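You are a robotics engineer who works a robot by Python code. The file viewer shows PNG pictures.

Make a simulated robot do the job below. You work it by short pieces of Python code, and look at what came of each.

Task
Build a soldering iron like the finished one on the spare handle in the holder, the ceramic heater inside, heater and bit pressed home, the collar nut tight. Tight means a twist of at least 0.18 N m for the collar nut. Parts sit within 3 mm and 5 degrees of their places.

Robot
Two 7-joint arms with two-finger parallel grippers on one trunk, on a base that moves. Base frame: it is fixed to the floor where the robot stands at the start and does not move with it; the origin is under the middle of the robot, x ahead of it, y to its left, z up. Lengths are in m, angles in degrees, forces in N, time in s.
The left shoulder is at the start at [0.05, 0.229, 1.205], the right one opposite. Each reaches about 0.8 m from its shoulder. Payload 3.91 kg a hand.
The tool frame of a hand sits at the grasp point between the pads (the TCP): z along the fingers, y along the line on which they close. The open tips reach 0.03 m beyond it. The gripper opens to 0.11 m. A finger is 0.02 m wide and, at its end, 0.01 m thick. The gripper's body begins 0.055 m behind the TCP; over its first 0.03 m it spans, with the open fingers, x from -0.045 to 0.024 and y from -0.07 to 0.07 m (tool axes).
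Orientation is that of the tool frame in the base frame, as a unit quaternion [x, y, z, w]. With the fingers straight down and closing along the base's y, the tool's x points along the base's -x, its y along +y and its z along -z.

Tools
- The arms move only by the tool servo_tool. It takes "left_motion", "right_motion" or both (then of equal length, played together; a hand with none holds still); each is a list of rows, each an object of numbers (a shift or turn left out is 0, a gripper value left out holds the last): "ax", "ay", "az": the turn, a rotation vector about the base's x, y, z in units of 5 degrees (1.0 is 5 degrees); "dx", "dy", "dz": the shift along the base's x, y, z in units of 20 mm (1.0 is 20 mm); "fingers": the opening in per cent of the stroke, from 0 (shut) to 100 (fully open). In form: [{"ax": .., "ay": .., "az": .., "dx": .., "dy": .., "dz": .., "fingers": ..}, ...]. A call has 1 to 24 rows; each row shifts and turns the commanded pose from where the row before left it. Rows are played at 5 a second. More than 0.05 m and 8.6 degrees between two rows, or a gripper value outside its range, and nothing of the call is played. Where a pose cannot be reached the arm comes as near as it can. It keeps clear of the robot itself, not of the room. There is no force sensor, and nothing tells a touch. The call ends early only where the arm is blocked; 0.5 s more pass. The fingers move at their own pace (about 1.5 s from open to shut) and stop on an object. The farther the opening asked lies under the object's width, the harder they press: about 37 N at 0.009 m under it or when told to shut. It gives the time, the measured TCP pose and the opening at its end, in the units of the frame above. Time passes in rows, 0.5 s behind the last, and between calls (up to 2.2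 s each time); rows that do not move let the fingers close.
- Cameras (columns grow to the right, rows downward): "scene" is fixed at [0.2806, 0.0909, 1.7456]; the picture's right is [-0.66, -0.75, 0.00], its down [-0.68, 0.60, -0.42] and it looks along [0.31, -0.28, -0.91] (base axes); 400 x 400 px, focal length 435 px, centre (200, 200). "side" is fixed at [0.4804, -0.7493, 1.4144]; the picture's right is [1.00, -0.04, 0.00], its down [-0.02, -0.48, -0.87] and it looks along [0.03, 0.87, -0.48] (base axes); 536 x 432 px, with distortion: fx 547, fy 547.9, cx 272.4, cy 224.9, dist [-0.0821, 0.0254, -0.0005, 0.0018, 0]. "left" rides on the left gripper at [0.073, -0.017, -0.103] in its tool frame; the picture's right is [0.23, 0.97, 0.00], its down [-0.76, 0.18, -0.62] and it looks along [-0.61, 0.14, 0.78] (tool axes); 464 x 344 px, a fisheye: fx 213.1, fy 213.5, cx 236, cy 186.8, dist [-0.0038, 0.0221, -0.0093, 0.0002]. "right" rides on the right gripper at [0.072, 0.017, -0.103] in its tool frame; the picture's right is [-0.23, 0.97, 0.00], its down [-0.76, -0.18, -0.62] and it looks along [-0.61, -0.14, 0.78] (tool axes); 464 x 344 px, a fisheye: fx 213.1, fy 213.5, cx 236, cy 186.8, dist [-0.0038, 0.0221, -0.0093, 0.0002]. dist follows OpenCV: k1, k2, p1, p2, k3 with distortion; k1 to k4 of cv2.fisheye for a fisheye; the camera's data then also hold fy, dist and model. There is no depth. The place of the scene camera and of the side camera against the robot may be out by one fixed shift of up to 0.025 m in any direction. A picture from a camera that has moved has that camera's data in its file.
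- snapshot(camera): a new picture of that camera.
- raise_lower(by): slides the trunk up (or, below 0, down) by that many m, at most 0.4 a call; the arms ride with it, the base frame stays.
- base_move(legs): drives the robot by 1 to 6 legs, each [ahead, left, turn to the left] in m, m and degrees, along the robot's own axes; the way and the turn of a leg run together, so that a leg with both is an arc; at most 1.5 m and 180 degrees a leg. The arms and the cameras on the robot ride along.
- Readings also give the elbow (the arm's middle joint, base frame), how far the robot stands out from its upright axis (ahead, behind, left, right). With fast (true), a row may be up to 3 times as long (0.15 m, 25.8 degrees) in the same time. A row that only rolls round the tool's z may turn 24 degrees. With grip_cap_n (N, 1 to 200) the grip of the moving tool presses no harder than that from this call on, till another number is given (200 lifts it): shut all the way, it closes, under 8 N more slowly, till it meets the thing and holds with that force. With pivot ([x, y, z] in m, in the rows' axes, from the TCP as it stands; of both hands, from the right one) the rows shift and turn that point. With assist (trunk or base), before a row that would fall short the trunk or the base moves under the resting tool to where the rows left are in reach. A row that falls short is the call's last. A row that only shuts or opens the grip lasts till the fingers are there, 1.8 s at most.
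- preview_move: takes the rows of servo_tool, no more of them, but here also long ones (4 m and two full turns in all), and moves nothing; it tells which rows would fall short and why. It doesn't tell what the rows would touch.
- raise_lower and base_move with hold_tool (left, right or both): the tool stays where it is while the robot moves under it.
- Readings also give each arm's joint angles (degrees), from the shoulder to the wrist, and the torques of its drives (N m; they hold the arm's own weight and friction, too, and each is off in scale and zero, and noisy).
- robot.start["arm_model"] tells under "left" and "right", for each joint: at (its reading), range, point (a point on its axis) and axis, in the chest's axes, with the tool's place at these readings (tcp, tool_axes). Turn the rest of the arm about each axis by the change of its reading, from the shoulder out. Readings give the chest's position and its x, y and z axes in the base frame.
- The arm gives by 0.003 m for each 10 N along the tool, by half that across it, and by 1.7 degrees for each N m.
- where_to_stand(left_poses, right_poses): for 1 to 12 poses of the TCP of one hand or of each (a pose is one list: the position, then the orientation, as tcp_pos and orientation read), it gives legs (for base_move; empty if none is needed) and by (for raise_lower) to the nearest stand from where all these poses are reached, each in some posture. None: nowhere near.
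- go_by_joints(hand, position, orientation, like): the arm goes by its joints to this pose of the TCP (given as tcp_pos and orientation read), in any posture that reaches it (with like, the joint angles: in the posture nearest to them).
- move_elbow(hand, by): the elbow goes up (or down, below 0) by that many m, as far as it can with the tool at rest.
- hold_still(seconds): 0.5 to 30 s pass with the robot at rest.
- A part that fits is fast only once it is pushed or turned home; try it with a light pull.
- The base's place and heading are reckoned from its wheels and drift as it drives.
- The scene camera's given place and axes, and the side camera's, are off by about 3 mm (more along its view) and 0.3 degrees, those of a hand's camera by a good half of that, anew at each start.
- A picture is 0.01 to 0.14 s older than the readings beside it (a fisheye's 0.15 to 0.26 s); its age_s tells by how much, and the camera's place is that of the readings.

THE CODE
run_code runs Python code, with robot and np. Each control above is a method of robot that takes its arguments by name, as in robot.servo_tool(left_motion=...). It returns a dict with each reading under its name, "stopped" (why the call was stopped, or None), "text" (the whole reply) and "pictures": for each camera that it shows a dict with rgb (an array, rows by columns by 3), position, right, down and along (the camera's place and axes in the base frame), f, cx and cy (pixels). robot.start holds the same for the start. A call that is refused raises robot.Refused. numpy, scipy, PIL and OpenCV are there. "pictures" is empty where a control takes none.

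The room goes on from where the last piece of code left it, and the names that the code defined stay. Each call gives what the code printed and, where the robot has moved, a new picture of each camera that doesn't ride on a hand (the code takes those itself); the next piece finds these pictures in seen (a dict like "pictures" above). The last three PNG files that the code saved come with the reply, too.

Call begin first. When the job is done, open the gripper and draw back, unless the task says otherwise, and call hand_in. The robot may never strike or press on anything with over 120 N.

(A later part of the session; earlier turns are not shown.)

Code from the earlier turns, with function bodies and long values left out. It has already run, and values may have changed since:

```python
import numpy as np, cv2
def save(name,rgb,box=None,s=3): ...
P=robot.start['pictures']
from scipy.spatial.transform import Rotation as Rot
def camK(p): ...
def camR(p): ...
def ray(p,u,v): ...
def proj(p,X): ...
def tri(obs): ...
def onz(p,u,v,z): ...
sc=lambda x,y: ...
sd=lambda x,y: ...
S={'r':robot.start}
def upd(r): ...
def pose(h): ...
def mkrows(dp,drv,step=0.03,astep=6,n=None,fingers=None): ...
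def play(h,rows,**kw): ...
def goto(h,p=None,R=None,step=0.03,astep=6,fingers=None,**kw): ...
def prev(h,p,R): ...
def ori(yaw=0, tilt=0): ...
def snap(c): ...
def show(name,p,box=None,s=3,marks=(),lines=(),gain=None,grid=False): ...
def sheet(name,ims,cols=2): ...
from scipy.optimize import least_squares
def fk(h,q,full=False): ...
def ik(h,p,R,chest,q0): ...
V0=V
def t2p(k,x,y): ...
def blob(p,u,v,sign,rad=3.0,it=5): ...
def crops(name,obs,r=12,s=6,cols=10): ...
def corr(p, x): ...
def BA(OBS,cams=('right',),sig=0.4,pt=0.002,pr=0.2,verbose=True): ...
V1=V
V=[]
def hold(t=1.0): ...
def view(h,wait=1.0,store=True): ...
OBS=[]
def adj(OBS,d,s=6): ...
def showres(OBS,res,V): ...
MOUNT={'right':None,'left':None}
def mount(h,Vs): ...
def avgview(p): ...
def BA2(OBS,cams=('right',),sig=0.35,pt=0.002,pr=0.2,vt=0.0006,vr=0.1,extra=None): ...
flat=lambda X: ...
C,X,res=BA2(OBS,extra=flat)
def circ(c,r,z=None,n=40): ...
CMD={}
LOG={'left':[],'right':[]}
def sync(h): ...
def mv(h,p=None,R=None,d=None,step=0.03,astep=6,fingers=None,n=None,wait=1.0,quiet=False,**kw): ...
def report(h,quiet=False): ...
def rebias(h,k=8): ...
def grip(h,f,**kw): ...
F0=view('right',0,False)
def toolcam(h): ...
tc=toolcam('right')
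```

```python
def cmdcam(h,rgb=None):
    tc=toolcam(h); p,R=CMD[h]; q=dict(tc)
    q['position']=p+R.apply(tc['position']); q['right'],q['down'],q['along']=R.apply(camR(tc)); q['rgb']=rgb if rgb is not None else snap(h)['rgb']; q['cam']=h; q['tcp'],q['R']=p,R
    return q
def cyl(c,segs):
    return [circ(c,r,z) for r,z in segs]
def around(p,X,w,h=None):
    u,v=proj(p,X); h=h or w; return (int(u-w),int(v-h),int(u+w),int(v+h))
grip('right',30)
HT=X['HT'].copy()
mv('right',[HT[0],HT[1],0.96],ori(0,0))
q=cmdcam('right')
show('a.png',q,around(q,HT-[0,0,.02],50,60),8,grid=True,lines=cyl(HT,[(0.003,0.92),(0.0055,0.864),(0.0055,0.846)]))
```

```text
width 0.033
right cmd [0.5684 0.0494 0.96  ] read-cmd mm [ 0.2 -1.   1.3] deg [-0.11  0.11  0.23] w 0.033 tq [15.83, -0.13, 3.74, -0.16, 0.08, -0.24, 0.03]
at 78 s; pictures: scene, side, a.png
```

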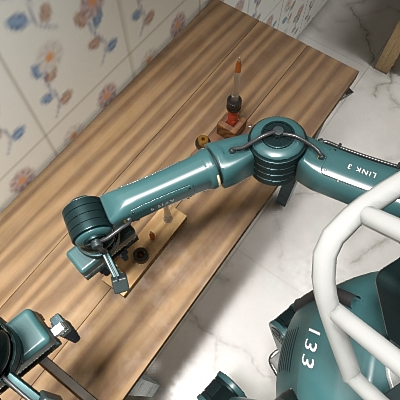

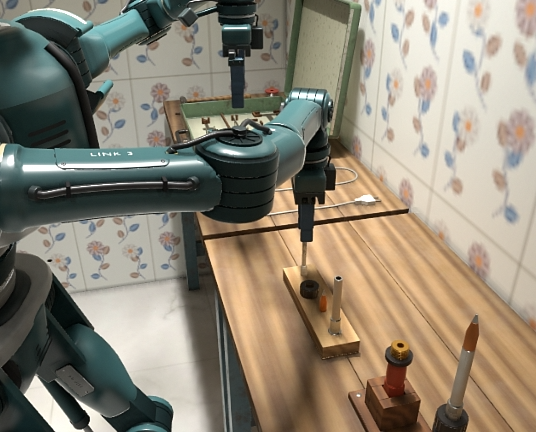

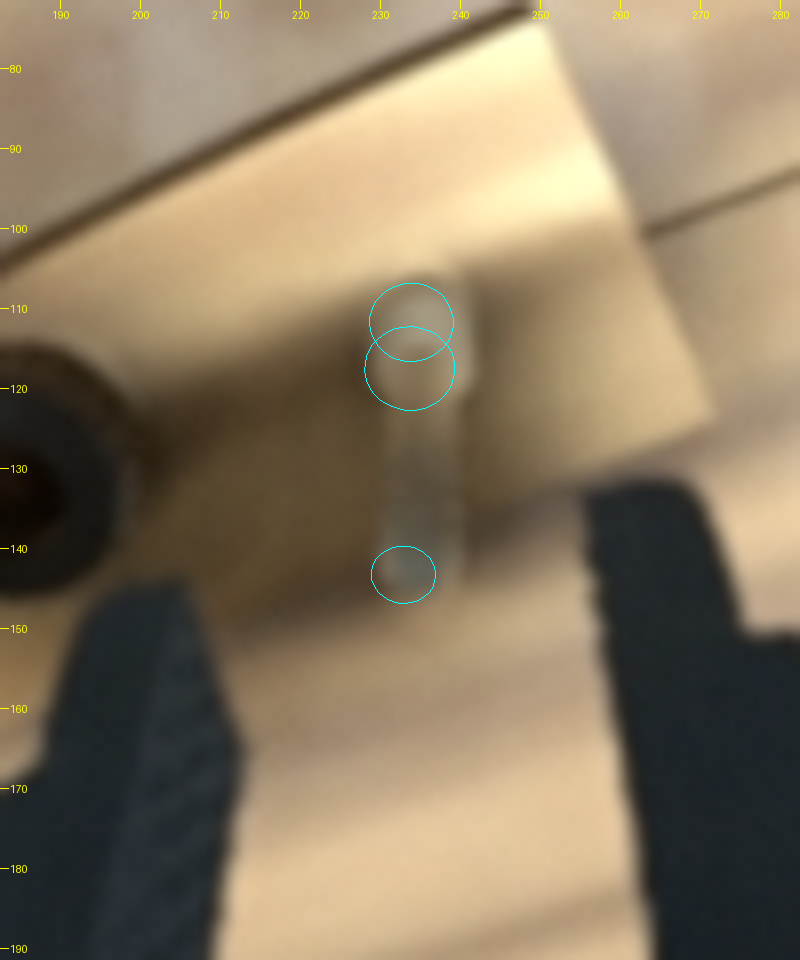

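```python
HT=np.array([0.568,0.0507,0.92])
mv('right',[HT[0],HT[1],0.914],step=0.015)
q=cmdcam('right')
show('a.png',q,around(q,HT-[0,0,.03],50,60),8,grid=True,gain=0.7,lines=cyl(HT,[(0.0033,0.92),(0.0055,0.864),(0.0055,0.846)]))
s=snap('side'); show('b.png',s,(270,200,350,310),8,grid=True)
```

```text
right cmd [0.568  0.0507 0.914 ] read-cmd mm [-0.3  0.   0.5] deg [-0.11  0.11  0.23] w 0.033 tq [15.69, -0.64, 3.53, 0.04, 0.06, -0.25, 0.04]
at 81 s; pictures: scene, side, a.png, b.png
```

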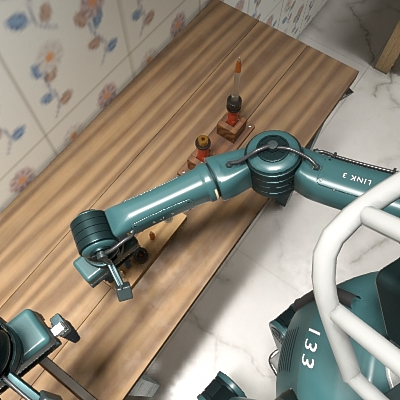

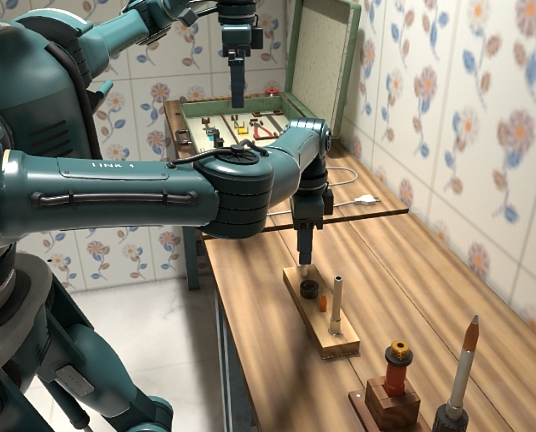

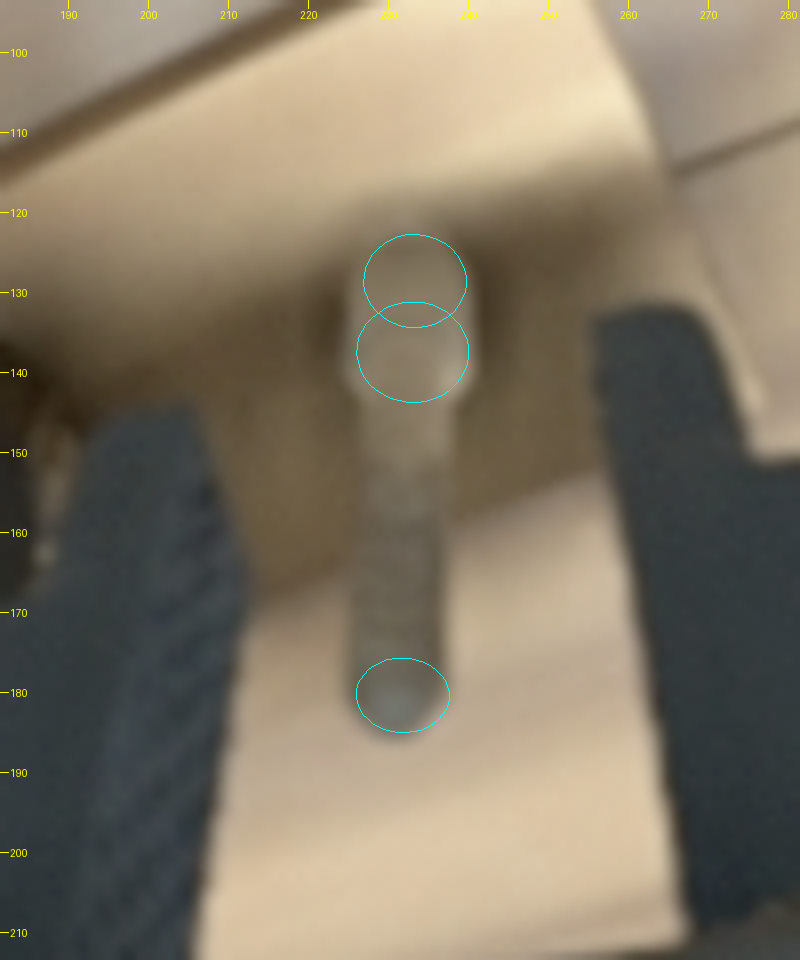

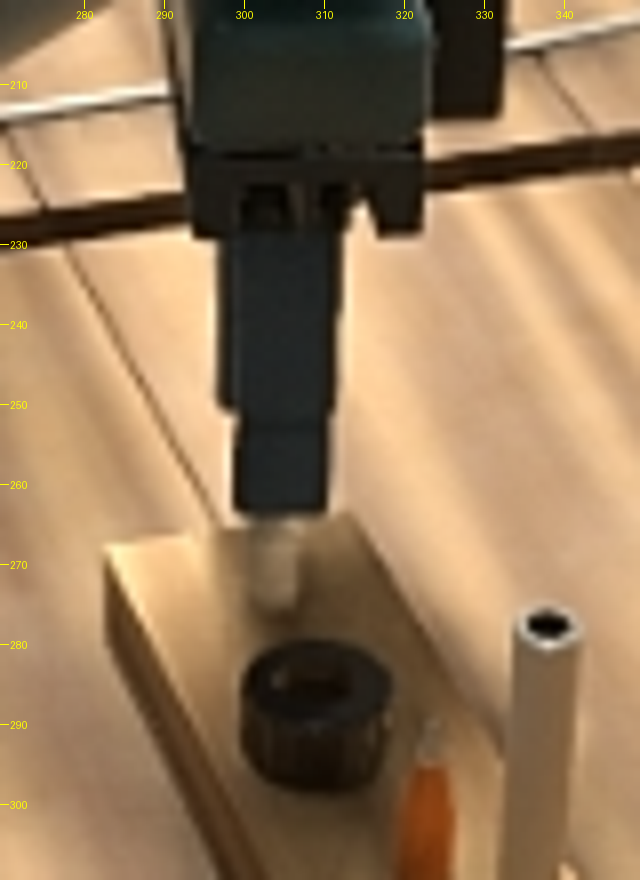

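```python
grip('right',12,grip_cap_n=20)
grip('right',0,grip_cap_n=20)
report('right')
mv('right',d=[0,0,0.015],step=0.003)
s1=snap('side')
mv('right',d=[0,0,0.045],step=0.008)
q=cmdcam('right')
show('a.png',q,(183,94,283,214),8,grid=True,gain=0.7)
s=snap('side'); sheet('b.png',[show(None,k,(270,200,350,310),8,grid=True) for k in(s1,s)])
```

```text
width 0.0131
width 0.0066
right cmd [0.568  0.0507 0.914 ] read-cmd mm [-0.3  0.   0.5] deg [-0.11  0.   -0.23] w 0.0066 tq [15.56, -0.81, 3.37, 0.04, 0.05, -0.25, 0.05]
right cmd [0.568  0.0507 0.929 ] read-cmd mm [-1.9 -0.3 -0.9] deg [-0.11  0.   -0.23] w 0.0066 tq [15.74, -0.75, 3.65, 0.01, 0.06, -0.23, 0.05]
right cmd [0.568  0.0507 0.974 ] read-cmd mm [-1.1 -1.7  0.5] deg [-0.11  0.   -0.23] w 0.0066 tq [15.69, -0.39, 3.68, -0.21, 0.06, -0.22, 0.04]
at 89 s; pictures: scene, side, a.png, b.png
```

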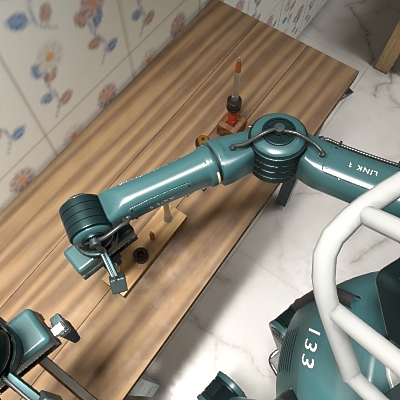

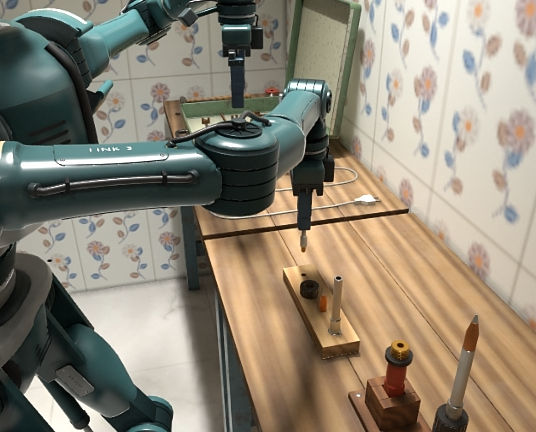

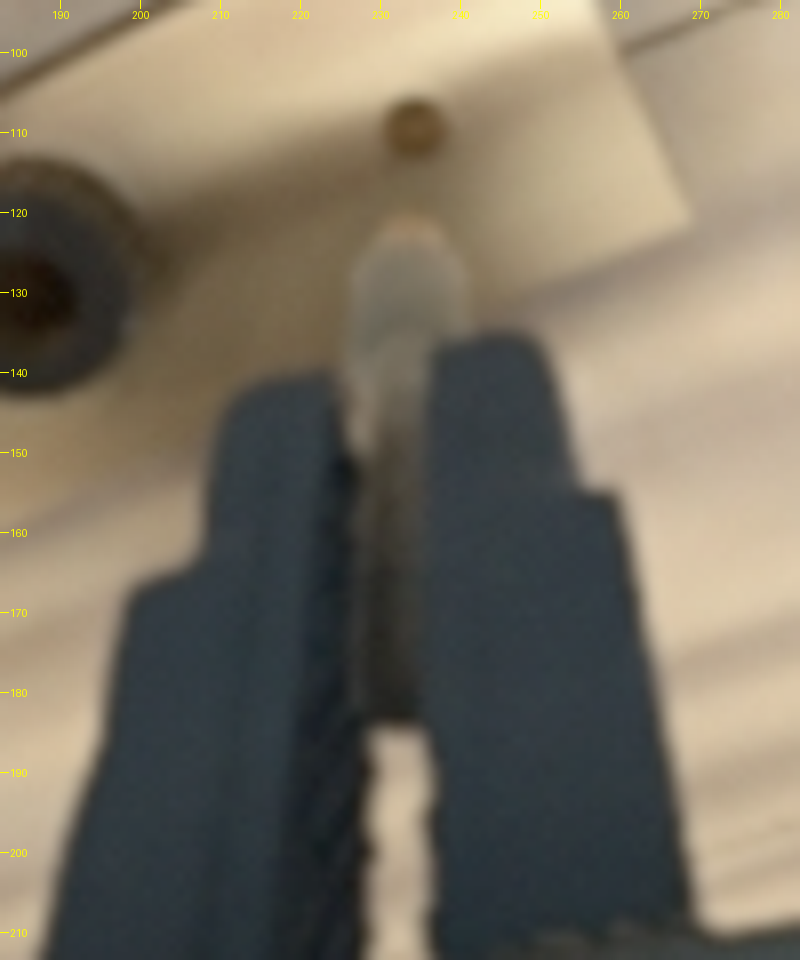

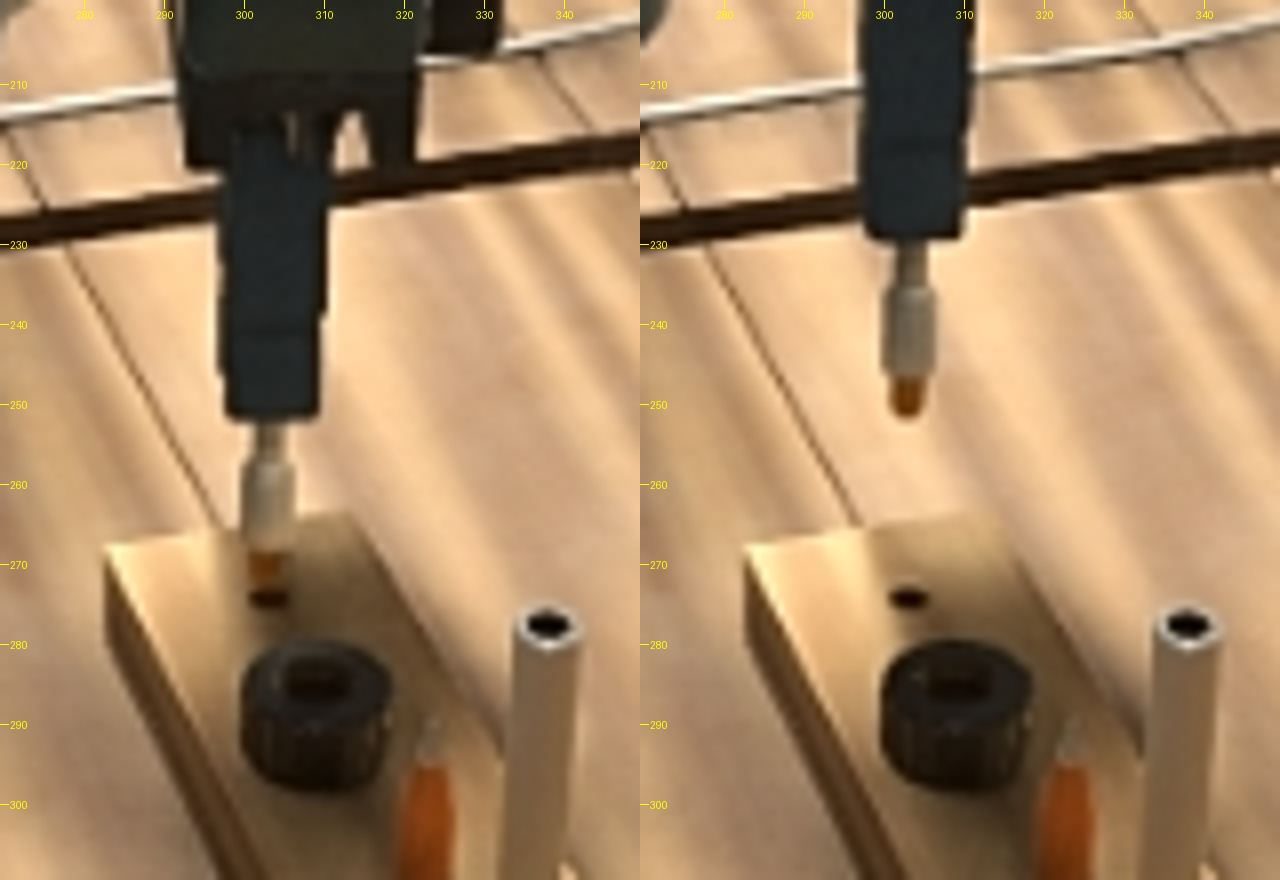

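```python
HH=X['HH'].copy()
mv('right',[0.568,0.0507,1.07])
mv('right',[HH[0],HH[1],1.07])
mv('right',[HH[0],HH[1],1.045],step=0.01)
q=cmdcam('right')
show('a.png',q,(193,84,273,164),10,grid=True,gain=0.7,lines=cyl(HH,[(0.004,0.95),(0.011,0.95)]))
s=snap('side'); show('b.png',s,(365,280,445,380),10,grid=True)
print(S['r']['right_elbow'],S['r']['right_joint angles'])
```

```text
right cmd [0.568  0.0507 1.07  ] read-cmd mm [-0.9  2.1 -1. ] deg [-0.11  0.   -0.23] w 0.0066 tq [15.67, 1.28, 3.69, -0.49, 0.07, -0.23, 0.03]
right cmd [ 0.6575 -0.2578  1.07  ] read-cmd mm [-2.5 -1.4  0.5] deg [-0.11  0.   -0.23] w 0.0066 tq [17.22, 0.14, 4.34, -0.5, 0.08, -0.22, 0.03]
right cmd [ 0.6575 -0.2578  1.045 ] read-cmd mm [-2.3  0.2  0.9] deg [-0.11  0.   -0.23] w 0.0066 tq [17.24, 0.54, 4.33, -0.49, 0.06, -0.22, 0.04]
[0.4484, -0.4741, 1.2074] [89.9, 31.0, -83.8, 80.7, -91.2, 96.2, -130.0]
at 97 s; pictures: scene, side, a.png, b.png
```

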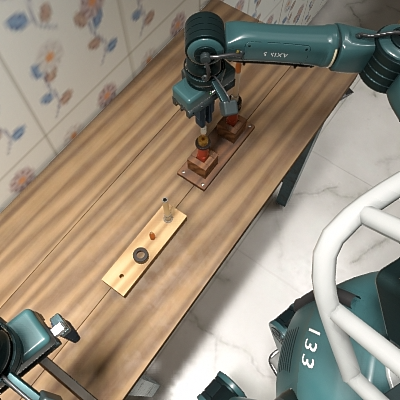

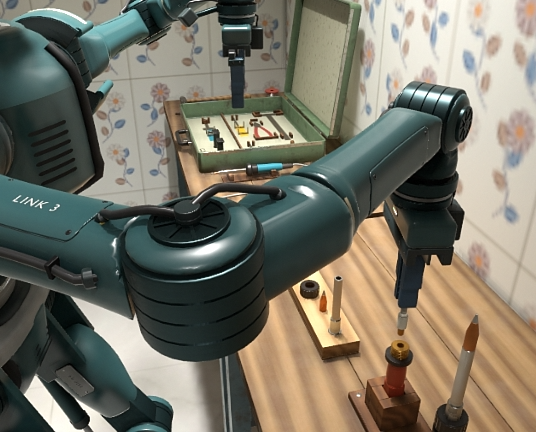

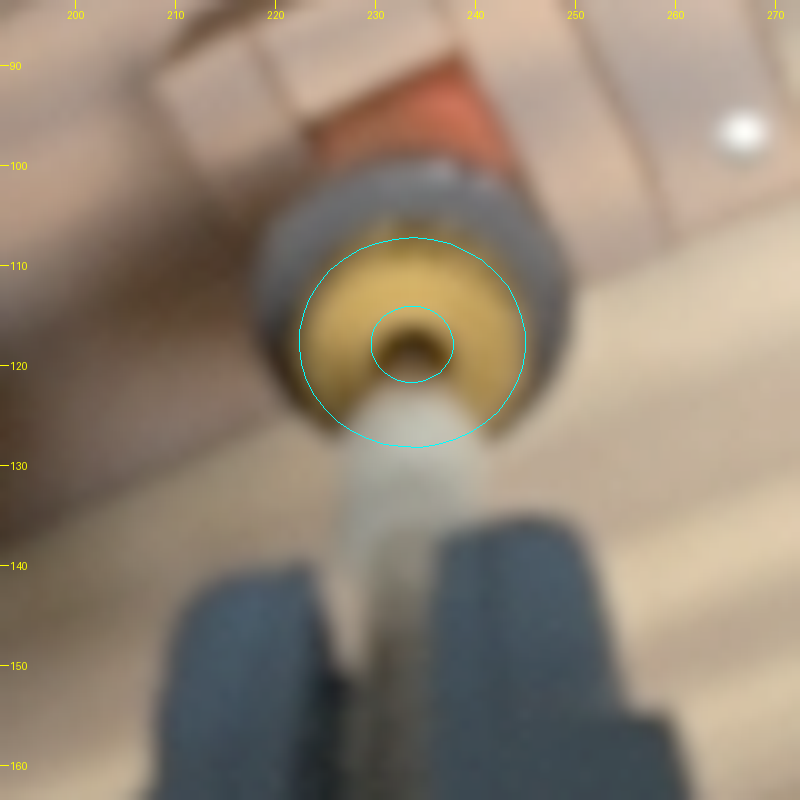

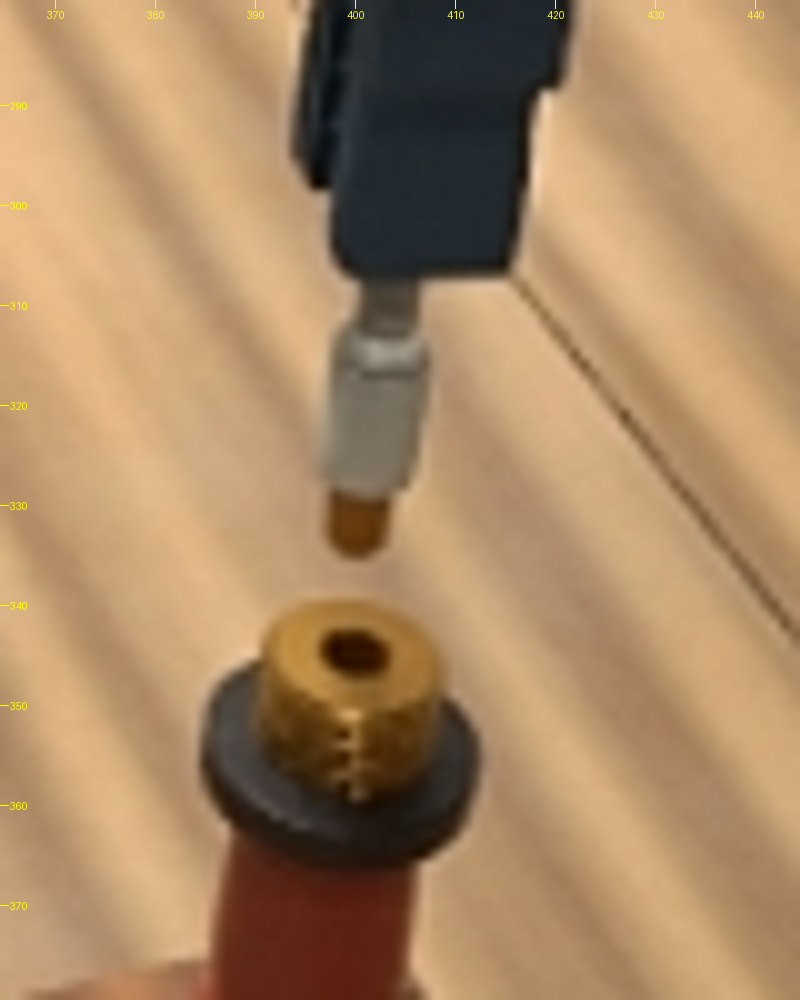

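```python
SO={'ST':(313,233),'HH':(561,499),'T1':(249,511),'T2':(397,484),'T3':(93,193),'T4':(217,175),'SA':(394,702),'NT':(198,258)}
sp=P['side']; uv=np.array([[260+x/4-.5,220+y/4-.5] for x,y in SO.values()]); XX=np.array([X[n] for n in SO])
s_=least_squares(lambda x:np.r_[(proj(corr(sp,x),XX)-uv).ravel()/0.4,x[:3]/0.02,np.degrees(x[3:])/0.4],np.zeros(6),x_scale=0.001)
print(s_.x,(s_.fun[:16]*0.4).round(1)); SIDE=corr(sp,s_.x); print(SIDE['position']-sp['position'],proj(SIDE,HH))
def sidecam():
    q=dict(SIDE); q['rgb']=snap('side')['rgb']; return q
mv('right',[HH[0]+0.002,HH[1],1.035],step=0.005)
def two(Hc,rs=(0.004,0.011),hb=(203,94,263,154),sb=(375,310,425,370),gain=0.7):
    q=cmdcam('right'); s=sidecam()
    a=show(None,q,hb,12,grid=True,gain=gain)
    b=show(None,s,sb,12,grid=True,lines=[[Hc+[0,0,0.008],Hc+[0,0,0.06]]])
    sheet('a.png',[a,b]); return q,s
q,s=two(HH)
```

```text
[ 0.0066  0.019   0.0022  0.0015  0.0015 -0.0013] [ 0.1 -0.3 -0.   0.3  0.2 -0.5  0.9 -0.3 -0.5 -0.3 -0.1 -0.2 -0.6 -0.   0.2  1.5]
[ 0.0064 -0.0075 -0.0177] [399.7055 344.5263]
right cmd [ 0.6595 -0.2578  1.035 ] read-cmd mm [-0.9 -1.   1.7] deg [-0.11  0.   -0.23] w 0.0066 tq [17.3, 0.59, 4.31, -0.32, 0.05, -0.21, 0.02]
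at 99 s; pictures: scene, side, a.png
```

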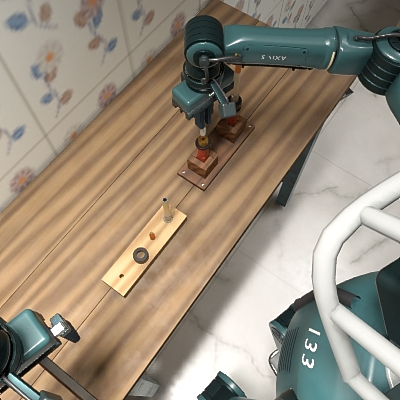

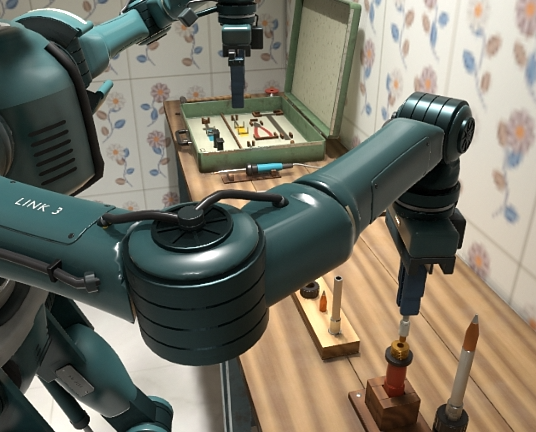

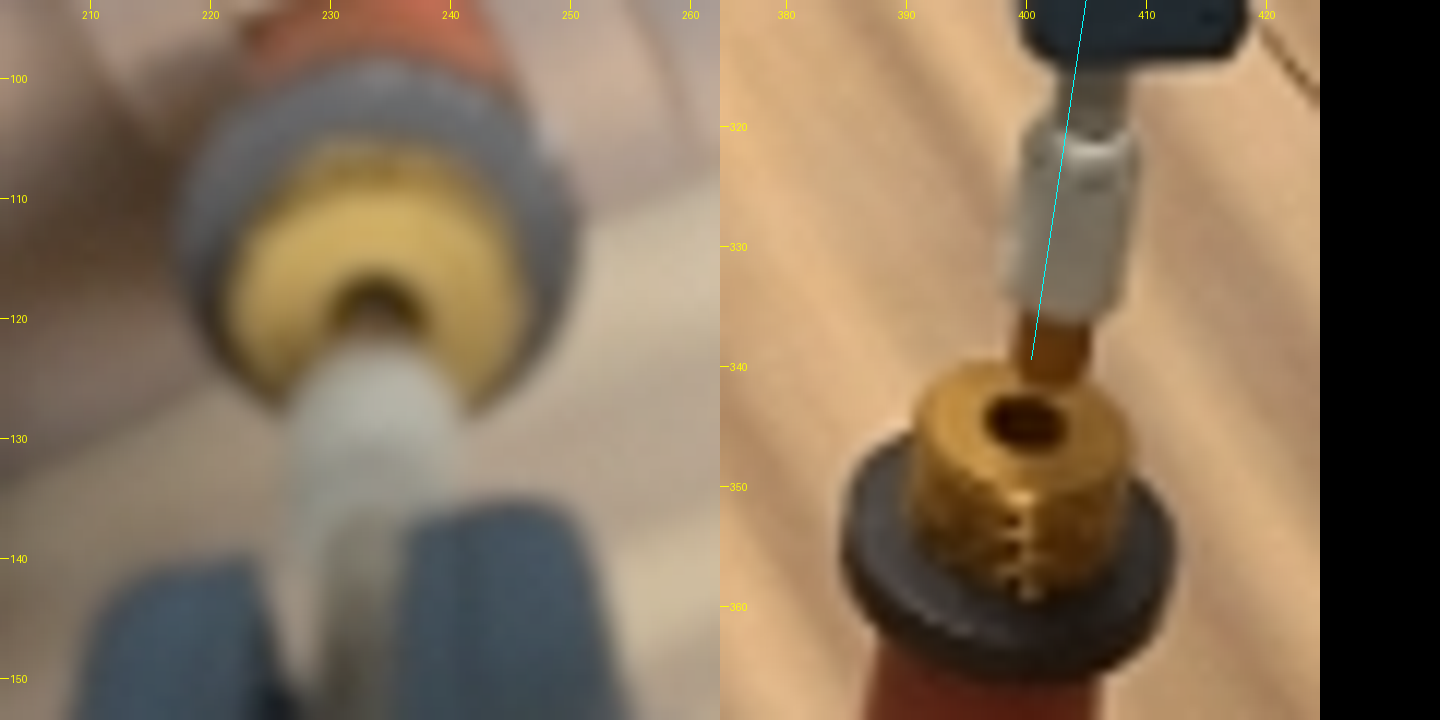

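```python
def edges(img,v,u0,u1,chan):
    # centre of a band whose 'chan' value differs from the background
    a=chan(img[v-1:v+2,u0:u1].astype(float)).mean(0); bg=np.linspace(a[:2].mean(),a[-2:].mean(),len(a)); d=a-bg
    d=d*np.sign(d[np.argmax(abs(d))]); x=np.arange(0,len(a)-1,.02); dd=np.interp(x,np.arange(len(a)),d); m=x[dd>0.5*np.percentile(d[d>0.5*d.max()],50)]
    return u0+(m[0]+m[-1])/2,m[-1]-m[0]
sat=lambda a:(a[...,0]-a[...,2])/a.sum(-1)
def axis_u(Hc,v):
    uv=proj(SIDE,[Hc+[0,0,z] for z in np.linspace(-0.05,0.2,50)]); return np.interp(v,uv[::-1,1],uv[::-1,0])
def plug(rows,img=None):
    img=snap('side')['rgb'] if img is None else img
    o=[edges(img,v,393,415,sat) for v in rows]; print([ (v,round(c-axis_u(HH,v),2),round(w,1)) for v,(c,w) in zip(rows,o)].__repr__().replace('np.float64',''))
plug([326,329,332]); hold(2); plug([326,329,332])
mv('right',d=[-0.001,0,0]); plug([326,329,332]); hold(2); plug([326,329,332])
g=s['rgb'].astype(float); print('hole',blob(s,400,344.7,-1,4.5))
q,s=two(HH)
```

```text
[(326, (1.25), (9.8)), (329, (0.94), (9.4)), (332, (0.77), (9.2))]
[(326, (1.3), (9.9)), (329, (0.96), (9.2)), (332, (0.75), (9.2))]
right cmd [ 0.6585 -0.2578  1.035 ] read-cmd mm [-1.6 -0.1  1.6] deg [-0.11  0.   -0.23] w 0.0066 tq [17.08, 0.5, 4.32, -0.41, 0.06, -0.22, 0.05]
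[(326, (0.3), (9.3)), (329, (0.08), (9.0)), (332, (-0.23), (8.9))]
[(326, (0.24), (9.4)), (329, (0.02), (9.0)), (332, (-0.2), (9.1))]
hole (np.float64(400.01268220463527), np.float64(344.76103993361477))
at 105 s; pictures: scene, side, a.png
```

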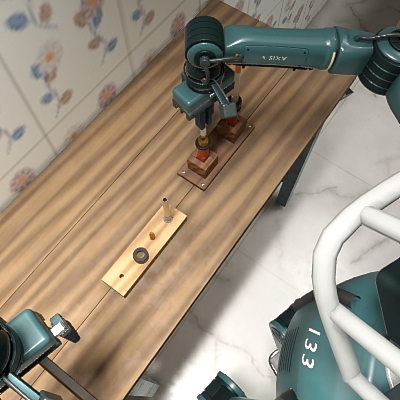

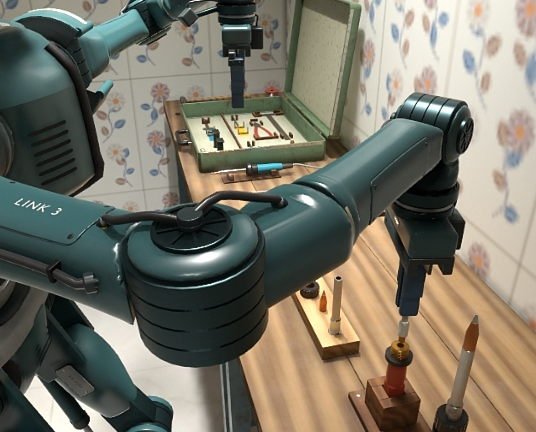

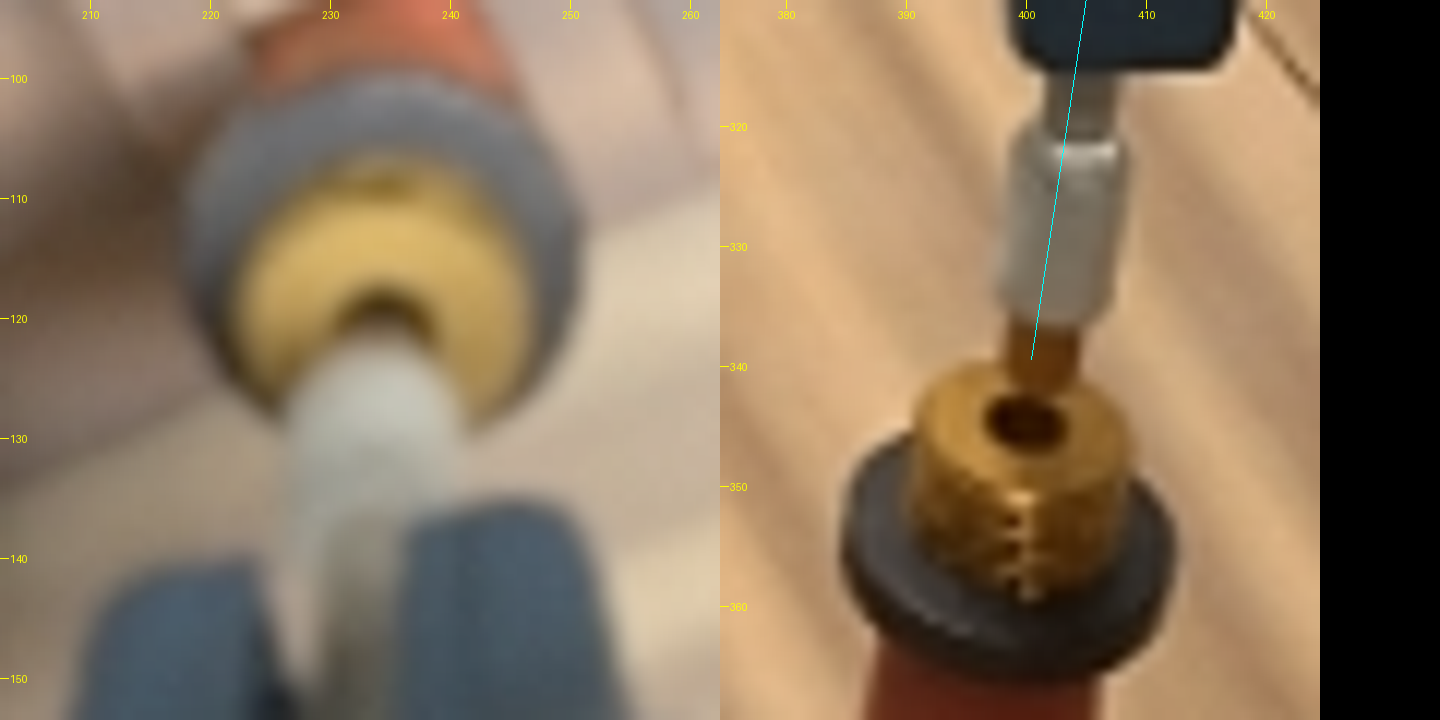

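```python
def jac(h):
    q=np.array(S['r'][h+'_joint angles'],float); p,R=fk(h,q); J=np.zeros((6,7))
    for i in range(7):
        dq=q.copy(); dq[i]+=0.01; p1,R1=fk(h,dq); k=np.radians(0.01)
        J[:3,i]=(p1-p)/k; J[3:,i]=Rot.from_matrix(R1@R.T).as_rotvec()/k
    return J
def tq(h,n=3):
    T=[S['r'][h+'_joint torques']]
    for i in range(n-1): T.append(hold(0.5)[h+'_joint torques'])
    return np.mean(T,0)
SIG=np.array([0.2,0.35,0.1,0.12,0.02,0.02,0.015])
def force(h,t0,t=None,moment=False):
    t=tq(h) if t is None else t; J=jac(h); A=J.T/SIG[:,None]; b=(t-t0)/SIG
    if moment:
        w=np.linalg.lstsq(A,b,rcond=None)[0]; return w
    A=np.vstack([A,np.c_[np.zeros((3,3)),np.eye(3)/0.15]]); w=np.linalg.lstsq(A,np.r_[b,0,0,0],rcond=None)[0]; return w   # what the hand exerts
mv('right',d=[0,0.0004,-0.002],step=0.001); t0=tq('right',4)
for i in range(3):
    mv('right',d=[0,0,-0.003],step=0.001); w=force('right',t0); print('   F',w.round(2))
    if abs(w[2])>6: break
q,s=two(HH)
```

```text
right cmd [ 0.6585 -0.2574  1.033 ] read-cmd mm [-1.8 -0.1  1. ] deg [-0.11  0.   -0.23] w 0.0066 tq [17.36, 0.52, 4.43, -0.32, 0.07, -0.22, 0.04]
right cmd [ 0.6585 -0.2574  1.03  ] read-cmd mm [-0.2 -0.4  0.3] deg [-0.11  0.   -0.23] w 0.0066 tq [17.42, 0.61, 4.33, -0.42, 0.07, -0.23, 0.06]
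   F [ 0.19 -0.05  0.03 -0.    0.02  0.  ]
right cmd [ 0.6585 -0.2574  1.027 ] read-cmd mm [-1.9 -0.8  0.9] deg [-0.11  0.   -0.23] w 0.0066 tq [17.44, 0.57, 4.32, -0.53, 0.04, -0.22, 0.03]
   F [ 0.17 -0.04 -0.05 -0.02  0.    0.01]
right cmd [ 0.6585 -0.2574  1.024 ] read-cmd mm [-1.5  0.1 -0. ] deg [-0.11  0.   -0.23] w 0.0066 tq [17.43, 0.63, 4.45, -0.41, 0.05, -0.25, 0.06]
   F [ 0.25 -0.04  0.06  0.    0.03  0.  ]
at 117 s; pictures: scene, side, a.png
```

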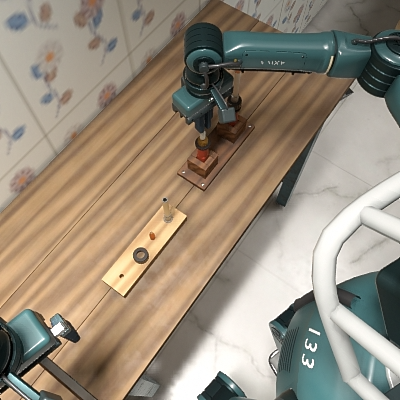

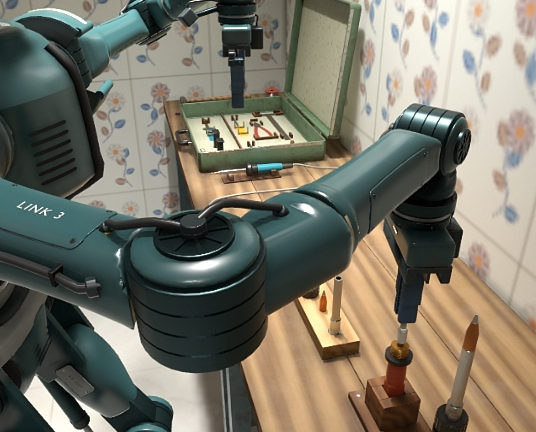

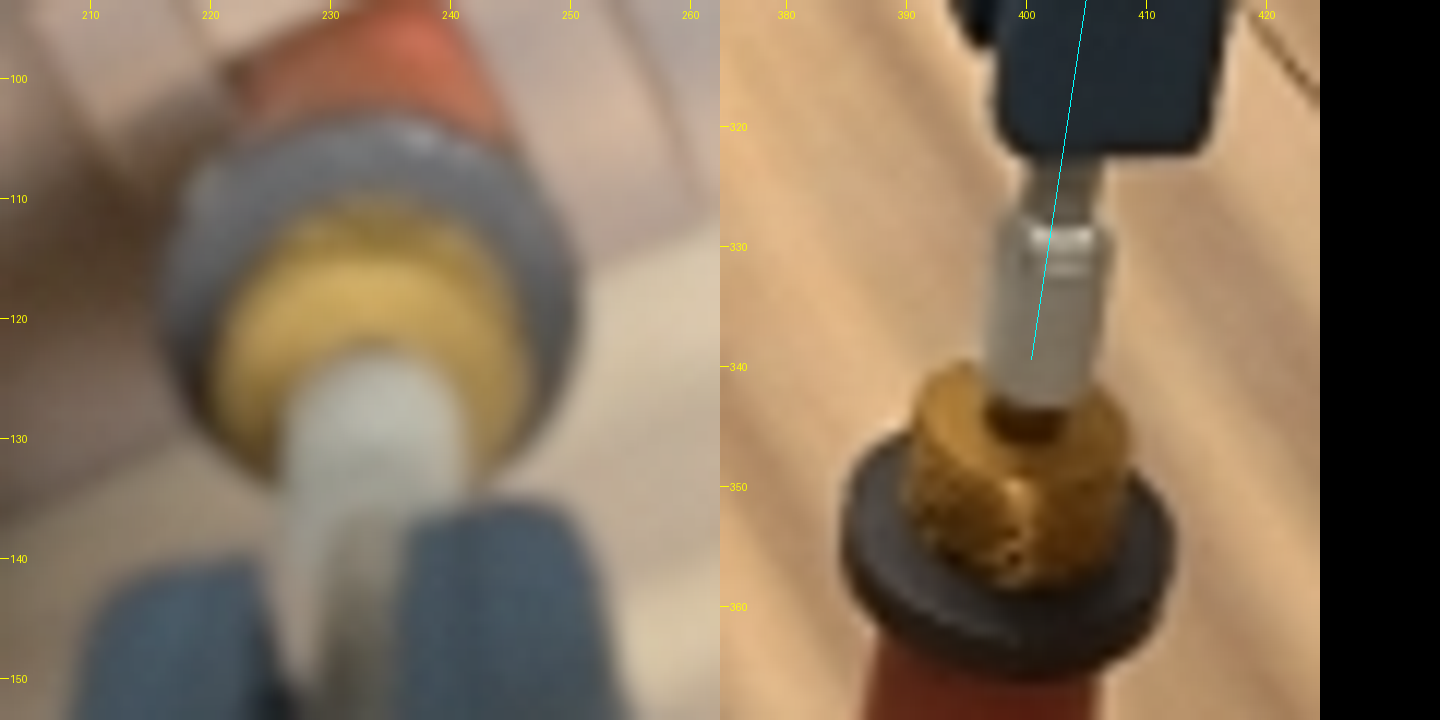

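```python
for i in range(8):
    mv('right',d=[0,0,-0.0015],step=0.0005); w=force('right',t0); print('   F',w.round(2))
    if abs(w[2])>12: break
q,s=two(HH)
```

```text
right cmd [ 0.6585 -0.2574  1.0225] read-cmd mm [-1.1  1.2  1.3] deg [-0.11  0.   -0.23] w 0.0066 tq [17.41, 0.49, 4.4, -0.34, 0.06, -0.25, 0.04]
   F [ 0.05  0.17 -0.09 -0.02 -0.01  0.  ]
right cmd [ 0.6585 -0.2574  1.021 ] read-cmd mm [-0.4  1.1  0.6] deg [-0.11  0.   -0.23] w 0.0066 tq [17.38, 0.62, 4.4, -0.3, 0.08, -0.24, 0.04]
   F [-0.01  0.1  -0.07 -0.   -0.01  0.01]
right cmd [ 0.6585 -0.2574  1.0195] read-cmd mm [-1.9 -0.3  0.5] deg [-0.11  0.   -0.23] w 0.0066 tq [17.37, 0.6, 4.35, -0.4, 0.08, -0.24, 0.04]
   F [-0.15  0.1  -0.03 -0.01 -0.05  0.01]
right cmd [ 0.6585 -0.2574  1.018 ] read-cmd mm [-2.4 -0.1  1.2] deg [-0.11  0.   -0.23] w 0.0066 tq [17.32, 0.57, 4.48, -0.33, 0.09, -0.21, 0.03]
   F [-0.02  0.03  0.04 -0.    0.    0.01]
right cmd [ 0.6585 -0.2574  1.0165] read-cmd mm [-2.4 -0.1  2.7] deg [-0.11  0.   -0.23] w 0.0066 tq [17.14, 0.72, 4.34, -0.37, 0.08, -0.23, 0.06]
   F [-0.03 -0.09 -0.12  0.02  0.   -0.  ]
right cmd [ 0.6585 -0.2574  1.015 ] read-cmd mm [-2.2 -0.2  3.1] deg [-0.11 -0.11 -0.23] w 0.0066 tq [14.81, 0.45, 3.4, -0.4, 0.13, -0.26, 0.04]
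   F [-0.2   0.2  -3.84  0.03 -0.02  0.  ]
right cmd [ 0.6585 -0.2574  1.0135] read-cmd mm [-0.6  0.3  3.5] deg [-0.23 -0.11 -0.23] w 0.0066 tq [13.02, 0.68, 2.74, -0.33, 0.05, -0.51, 0.06]
   F [ 0.52  0.57 -7.2   0.08 -0.1  -0.  ]
right cmd [ 0.6585 -0.2574  1.012 ] read-cmd mm [-0.7  0.4  5. ] deg [-0.11 -0.11 -0.34] w 0.0066 tq [11.11, 0.41, 2.03, -0.41, 0.08, -0.59, 0.04]
   F [  0.57   0.87 -10.15   0.1   -0.11   0.01]
at 139 s; pictures: scene, side, a.png
```

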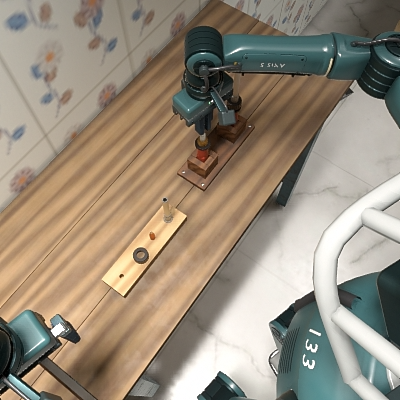

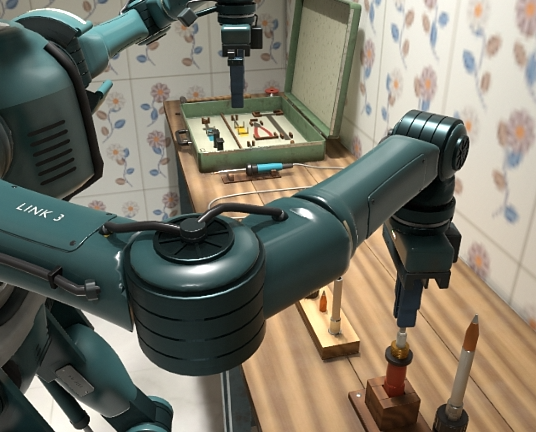

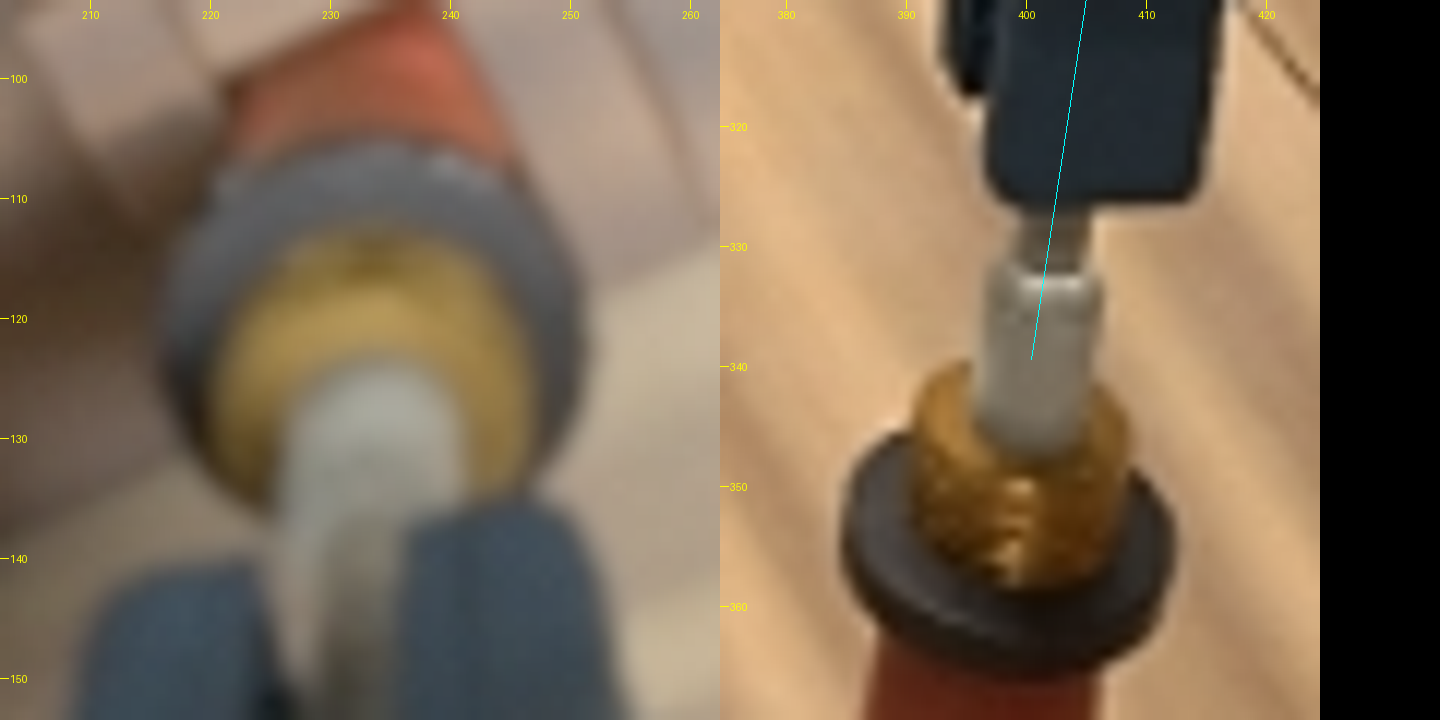

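```python
imgs=[]
for i in range(4):
    mv('right',d=[0,0,-0.0015],step=0.0005); w=force('right',t0); print('   F',w.round(2))
    if abs(w[2])>19: break
imgs.append(sidecam())
mv('right',[0.6585,-0.2574,1.016],step=0.001); print('   F',force('right',t0).round(2)); imgs.append(sidecam())
for i in range(3):
    mv('right',d=[0,0,0.001],step=0.0005); w=force('right',t0); print('   F',w.round(2))
    if w[2]>3: break
imgs.append(sidecam())
sheet('a.png',[show(None,k,(380,315,420,385),12,grid=True) for k in imgs],3)
```

```text
right cmd [ 0.6585 -0.2574  1.0105] read-cmd mm [-0.1  0.   6.5] deg [-0.11 -0.11 -0.34] w 0.0066 tq [10.52, 0.43, 1.63, -0.67, -0.23, -0.58, 0.04]
   F [  1.43   0.5  -11.6   -0.    -0.17   0.01]
right cmd [ 0.6585 -0.2574  1.009 ] read-cmd mm [-1.   0.1  8.3] deg [ 0.11 -0.23 -0.23] w 0.0066 tq [9.54, 0.86, 1.29, -0.4, -0.24, -0.45, 0.05]
   F [  0.72  -0.03 -13.12  -0.    -0.23   0.  ]
right cmd [ 0.6585 -0.2574  1.0075] read-cmd mm [-1.2  0.6  9.8] deg [ 0.   -0.34 -0.34] w 0.0066 tq [8.48, 0.36, 0.89, -0.29, 0.01, -0.55, 0.04]
   F [  0.51   0.79 -14.76   0.07  -0.16   0.01]
right cmd [ 0.6585 -0.2574  1.006 ] read-cmd mm [-1.4  1.  11.7] deg [ 0.   -0.34 -0.34] w 0.0066 tq [7.67, 0.06, 0.58, -0.6, -0.1, -0.73, 0.05]
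   F [  1.62   1.24 -16.43   0.07  -0.12   0.  ]
right cmd [ 0.6585 -0.2574  1.016 ] read-cmd mm [-0.5  0.5  2.2] deg [ 0.   -0.11 -0.23] w 0.0066 tq [15.27, 0.65, 3.47, -0.32, 0.07, -0.32, 0.05]
   F [ 0.07  0.28 -3.62  0.02 -0.05  0.01]
right cmd [ 0.6585 -0.2574  1.017 ] read-cmd mm [-0.5  0.4  1.2] deg [ 0.   -0.11 -0.23] w 0.0066 tq [15.71, 0.62, 3.81, -0.21, 0.2, -0.26, 0.04]
   F [-0.38  0.17 -2.49  0.05 -0.01  0.01]
right cmd [ 0.6585 -0.2574  1.018 ] read-cmd mm [-0.5  0.3  0.2] deg [ 0.   -0.11 -0.23] w 0.0066 tq [17.04, 0.44, 4.3, -0.35, 0.11, -0.18, 0.02]
   F [-0.02  0.1  -0.27 -0.01  0.04  0.01]
right cmd [ 0.6585 -0.2574  1.019 ] read-cmd mm [-1.2  0.9  0.2] deg [-0.11  0.   -0.34] w 0.0066 tq [17.41, 0.71, 4.54, -0.3, 0.07, -0.22, 0.04]
   F [-0.08 -0.09  0.59  0.01 -0.02  0.  ]
at 162 s; pictures: scene, side, a.png
```

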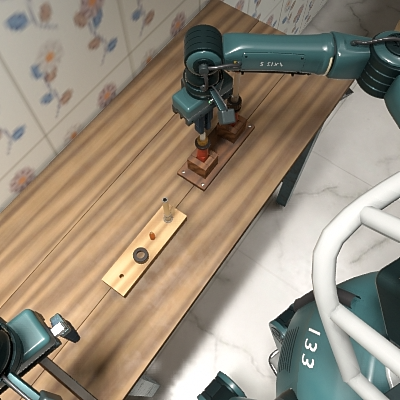

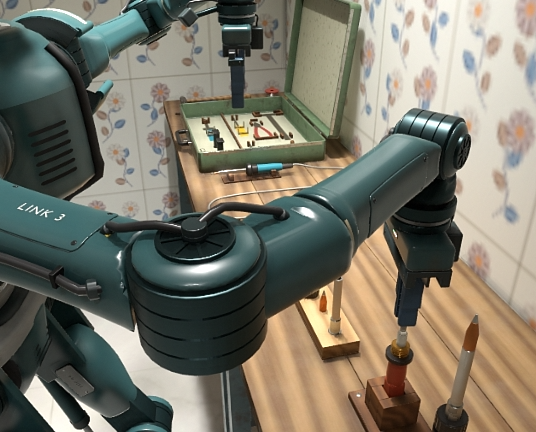

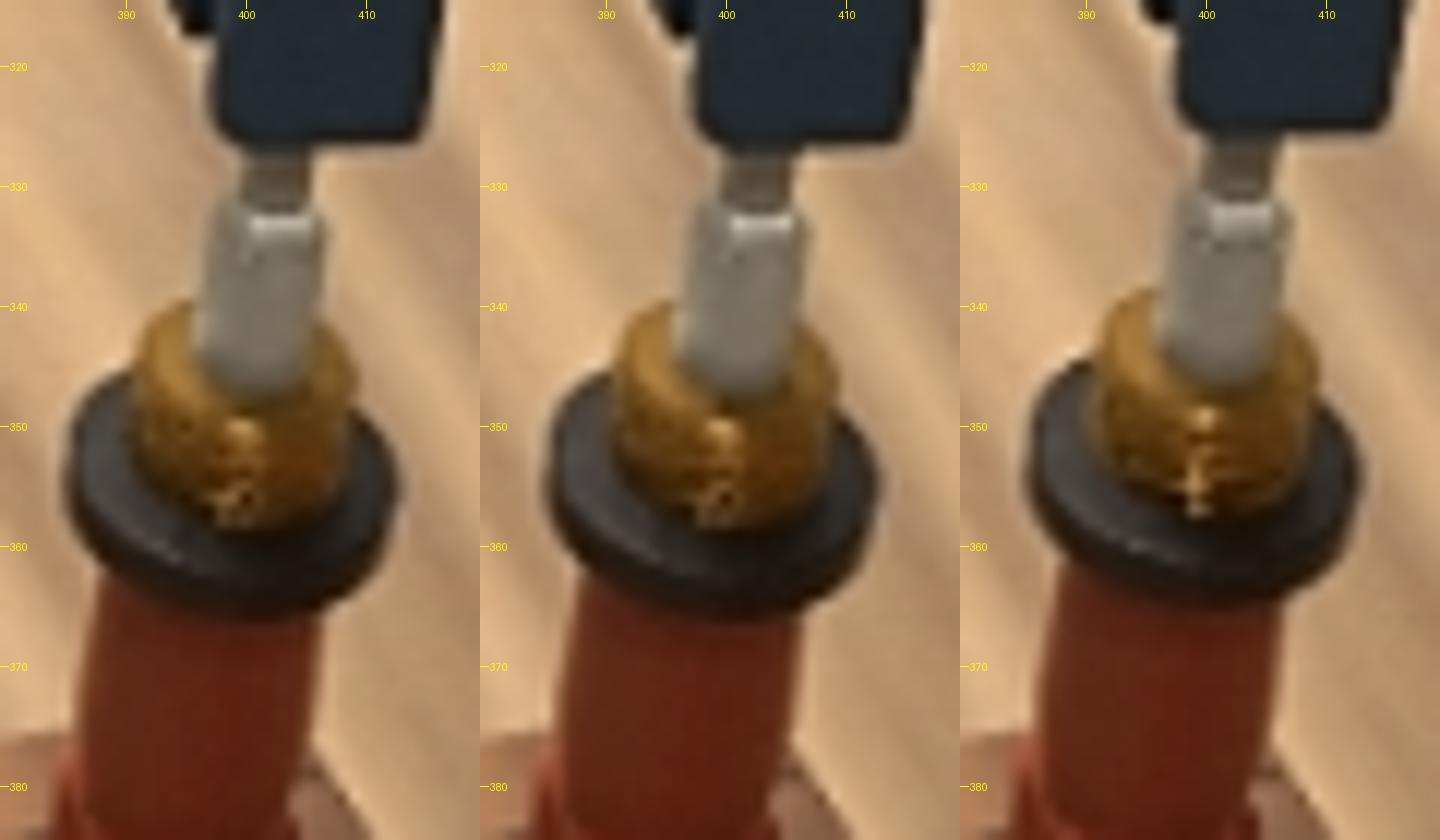

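```python
mv('right',d=[0,0,0.002],step=0.0005); print('   F',force('right',t0).round(2)); imgs=[sidecam()]
mv('right',[0.6585,-0.2574,1.0155],step=0.001); print('   F',force('right',t0).round(2))
mv('right',[0.6585,-0.2574,1.017],step=0.001); imgs.append(sidecam())
grip('right',25)
mv('right',d=[0,0,0.06],step=0.01); imgs.append(sidecam())
sheet('a.png',[show(None,k,(380,290,425,385),10,grid=True) for k in imgs],3)
q=cmdcam('right'); show('b.png',q,(193,70,273,170),8,grid=True,gain=0.7,lines=cyl(HH,[(0.0033,1.025),(0.011,0.95)]))
```

```text
right cmd [ 0.6585 -0.2574  1.021 ] read-cmd mm [-2.4 -1.5 -0.9] deg [-0.11  0.   -0.34] w 0.0066 tq [17.63, 0.66, 4.47, -0.26, 0.08, -0.24, 0.04]
   F [ 0.05  0.01  0.43 -0.   -0.    0.01]
right cmd [ 0.6585 -0.2574  1.0155] read-cmd mm [ 0.8 -1.   1.9] deg [-0.23  0.   -0.34] w 0.0066 tq [15.17, 0.79, 3.53, -0.22, 0.02, -0.45, 0.05]
   F [ 0.47  0.34 -3.84  0.05 -0.1   0.  ]
right cmd [ 0.6585 -0.2574  1.017 ] read-cmd mm [-0.7  0.6  1.3] deg [-0.34 -0.23 -0.11] w 0.0066 tq [16.91, 0.05, 4.43, -0.22, 0.43, -0.3, 0.05]
width 0.0277
right cmd [ 0.6585 -0.2574  1.077 ] read-cmd mm [-0.6 -0.8 -0.4] deg [ 0.11  0.11 -0.11] w 0.0277 tq [16.95, 0.63, 4.23, -0.44, 0.07, -0.23, 0.05]
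at 174 s; pictures: scene, side, a.png, b.png
```

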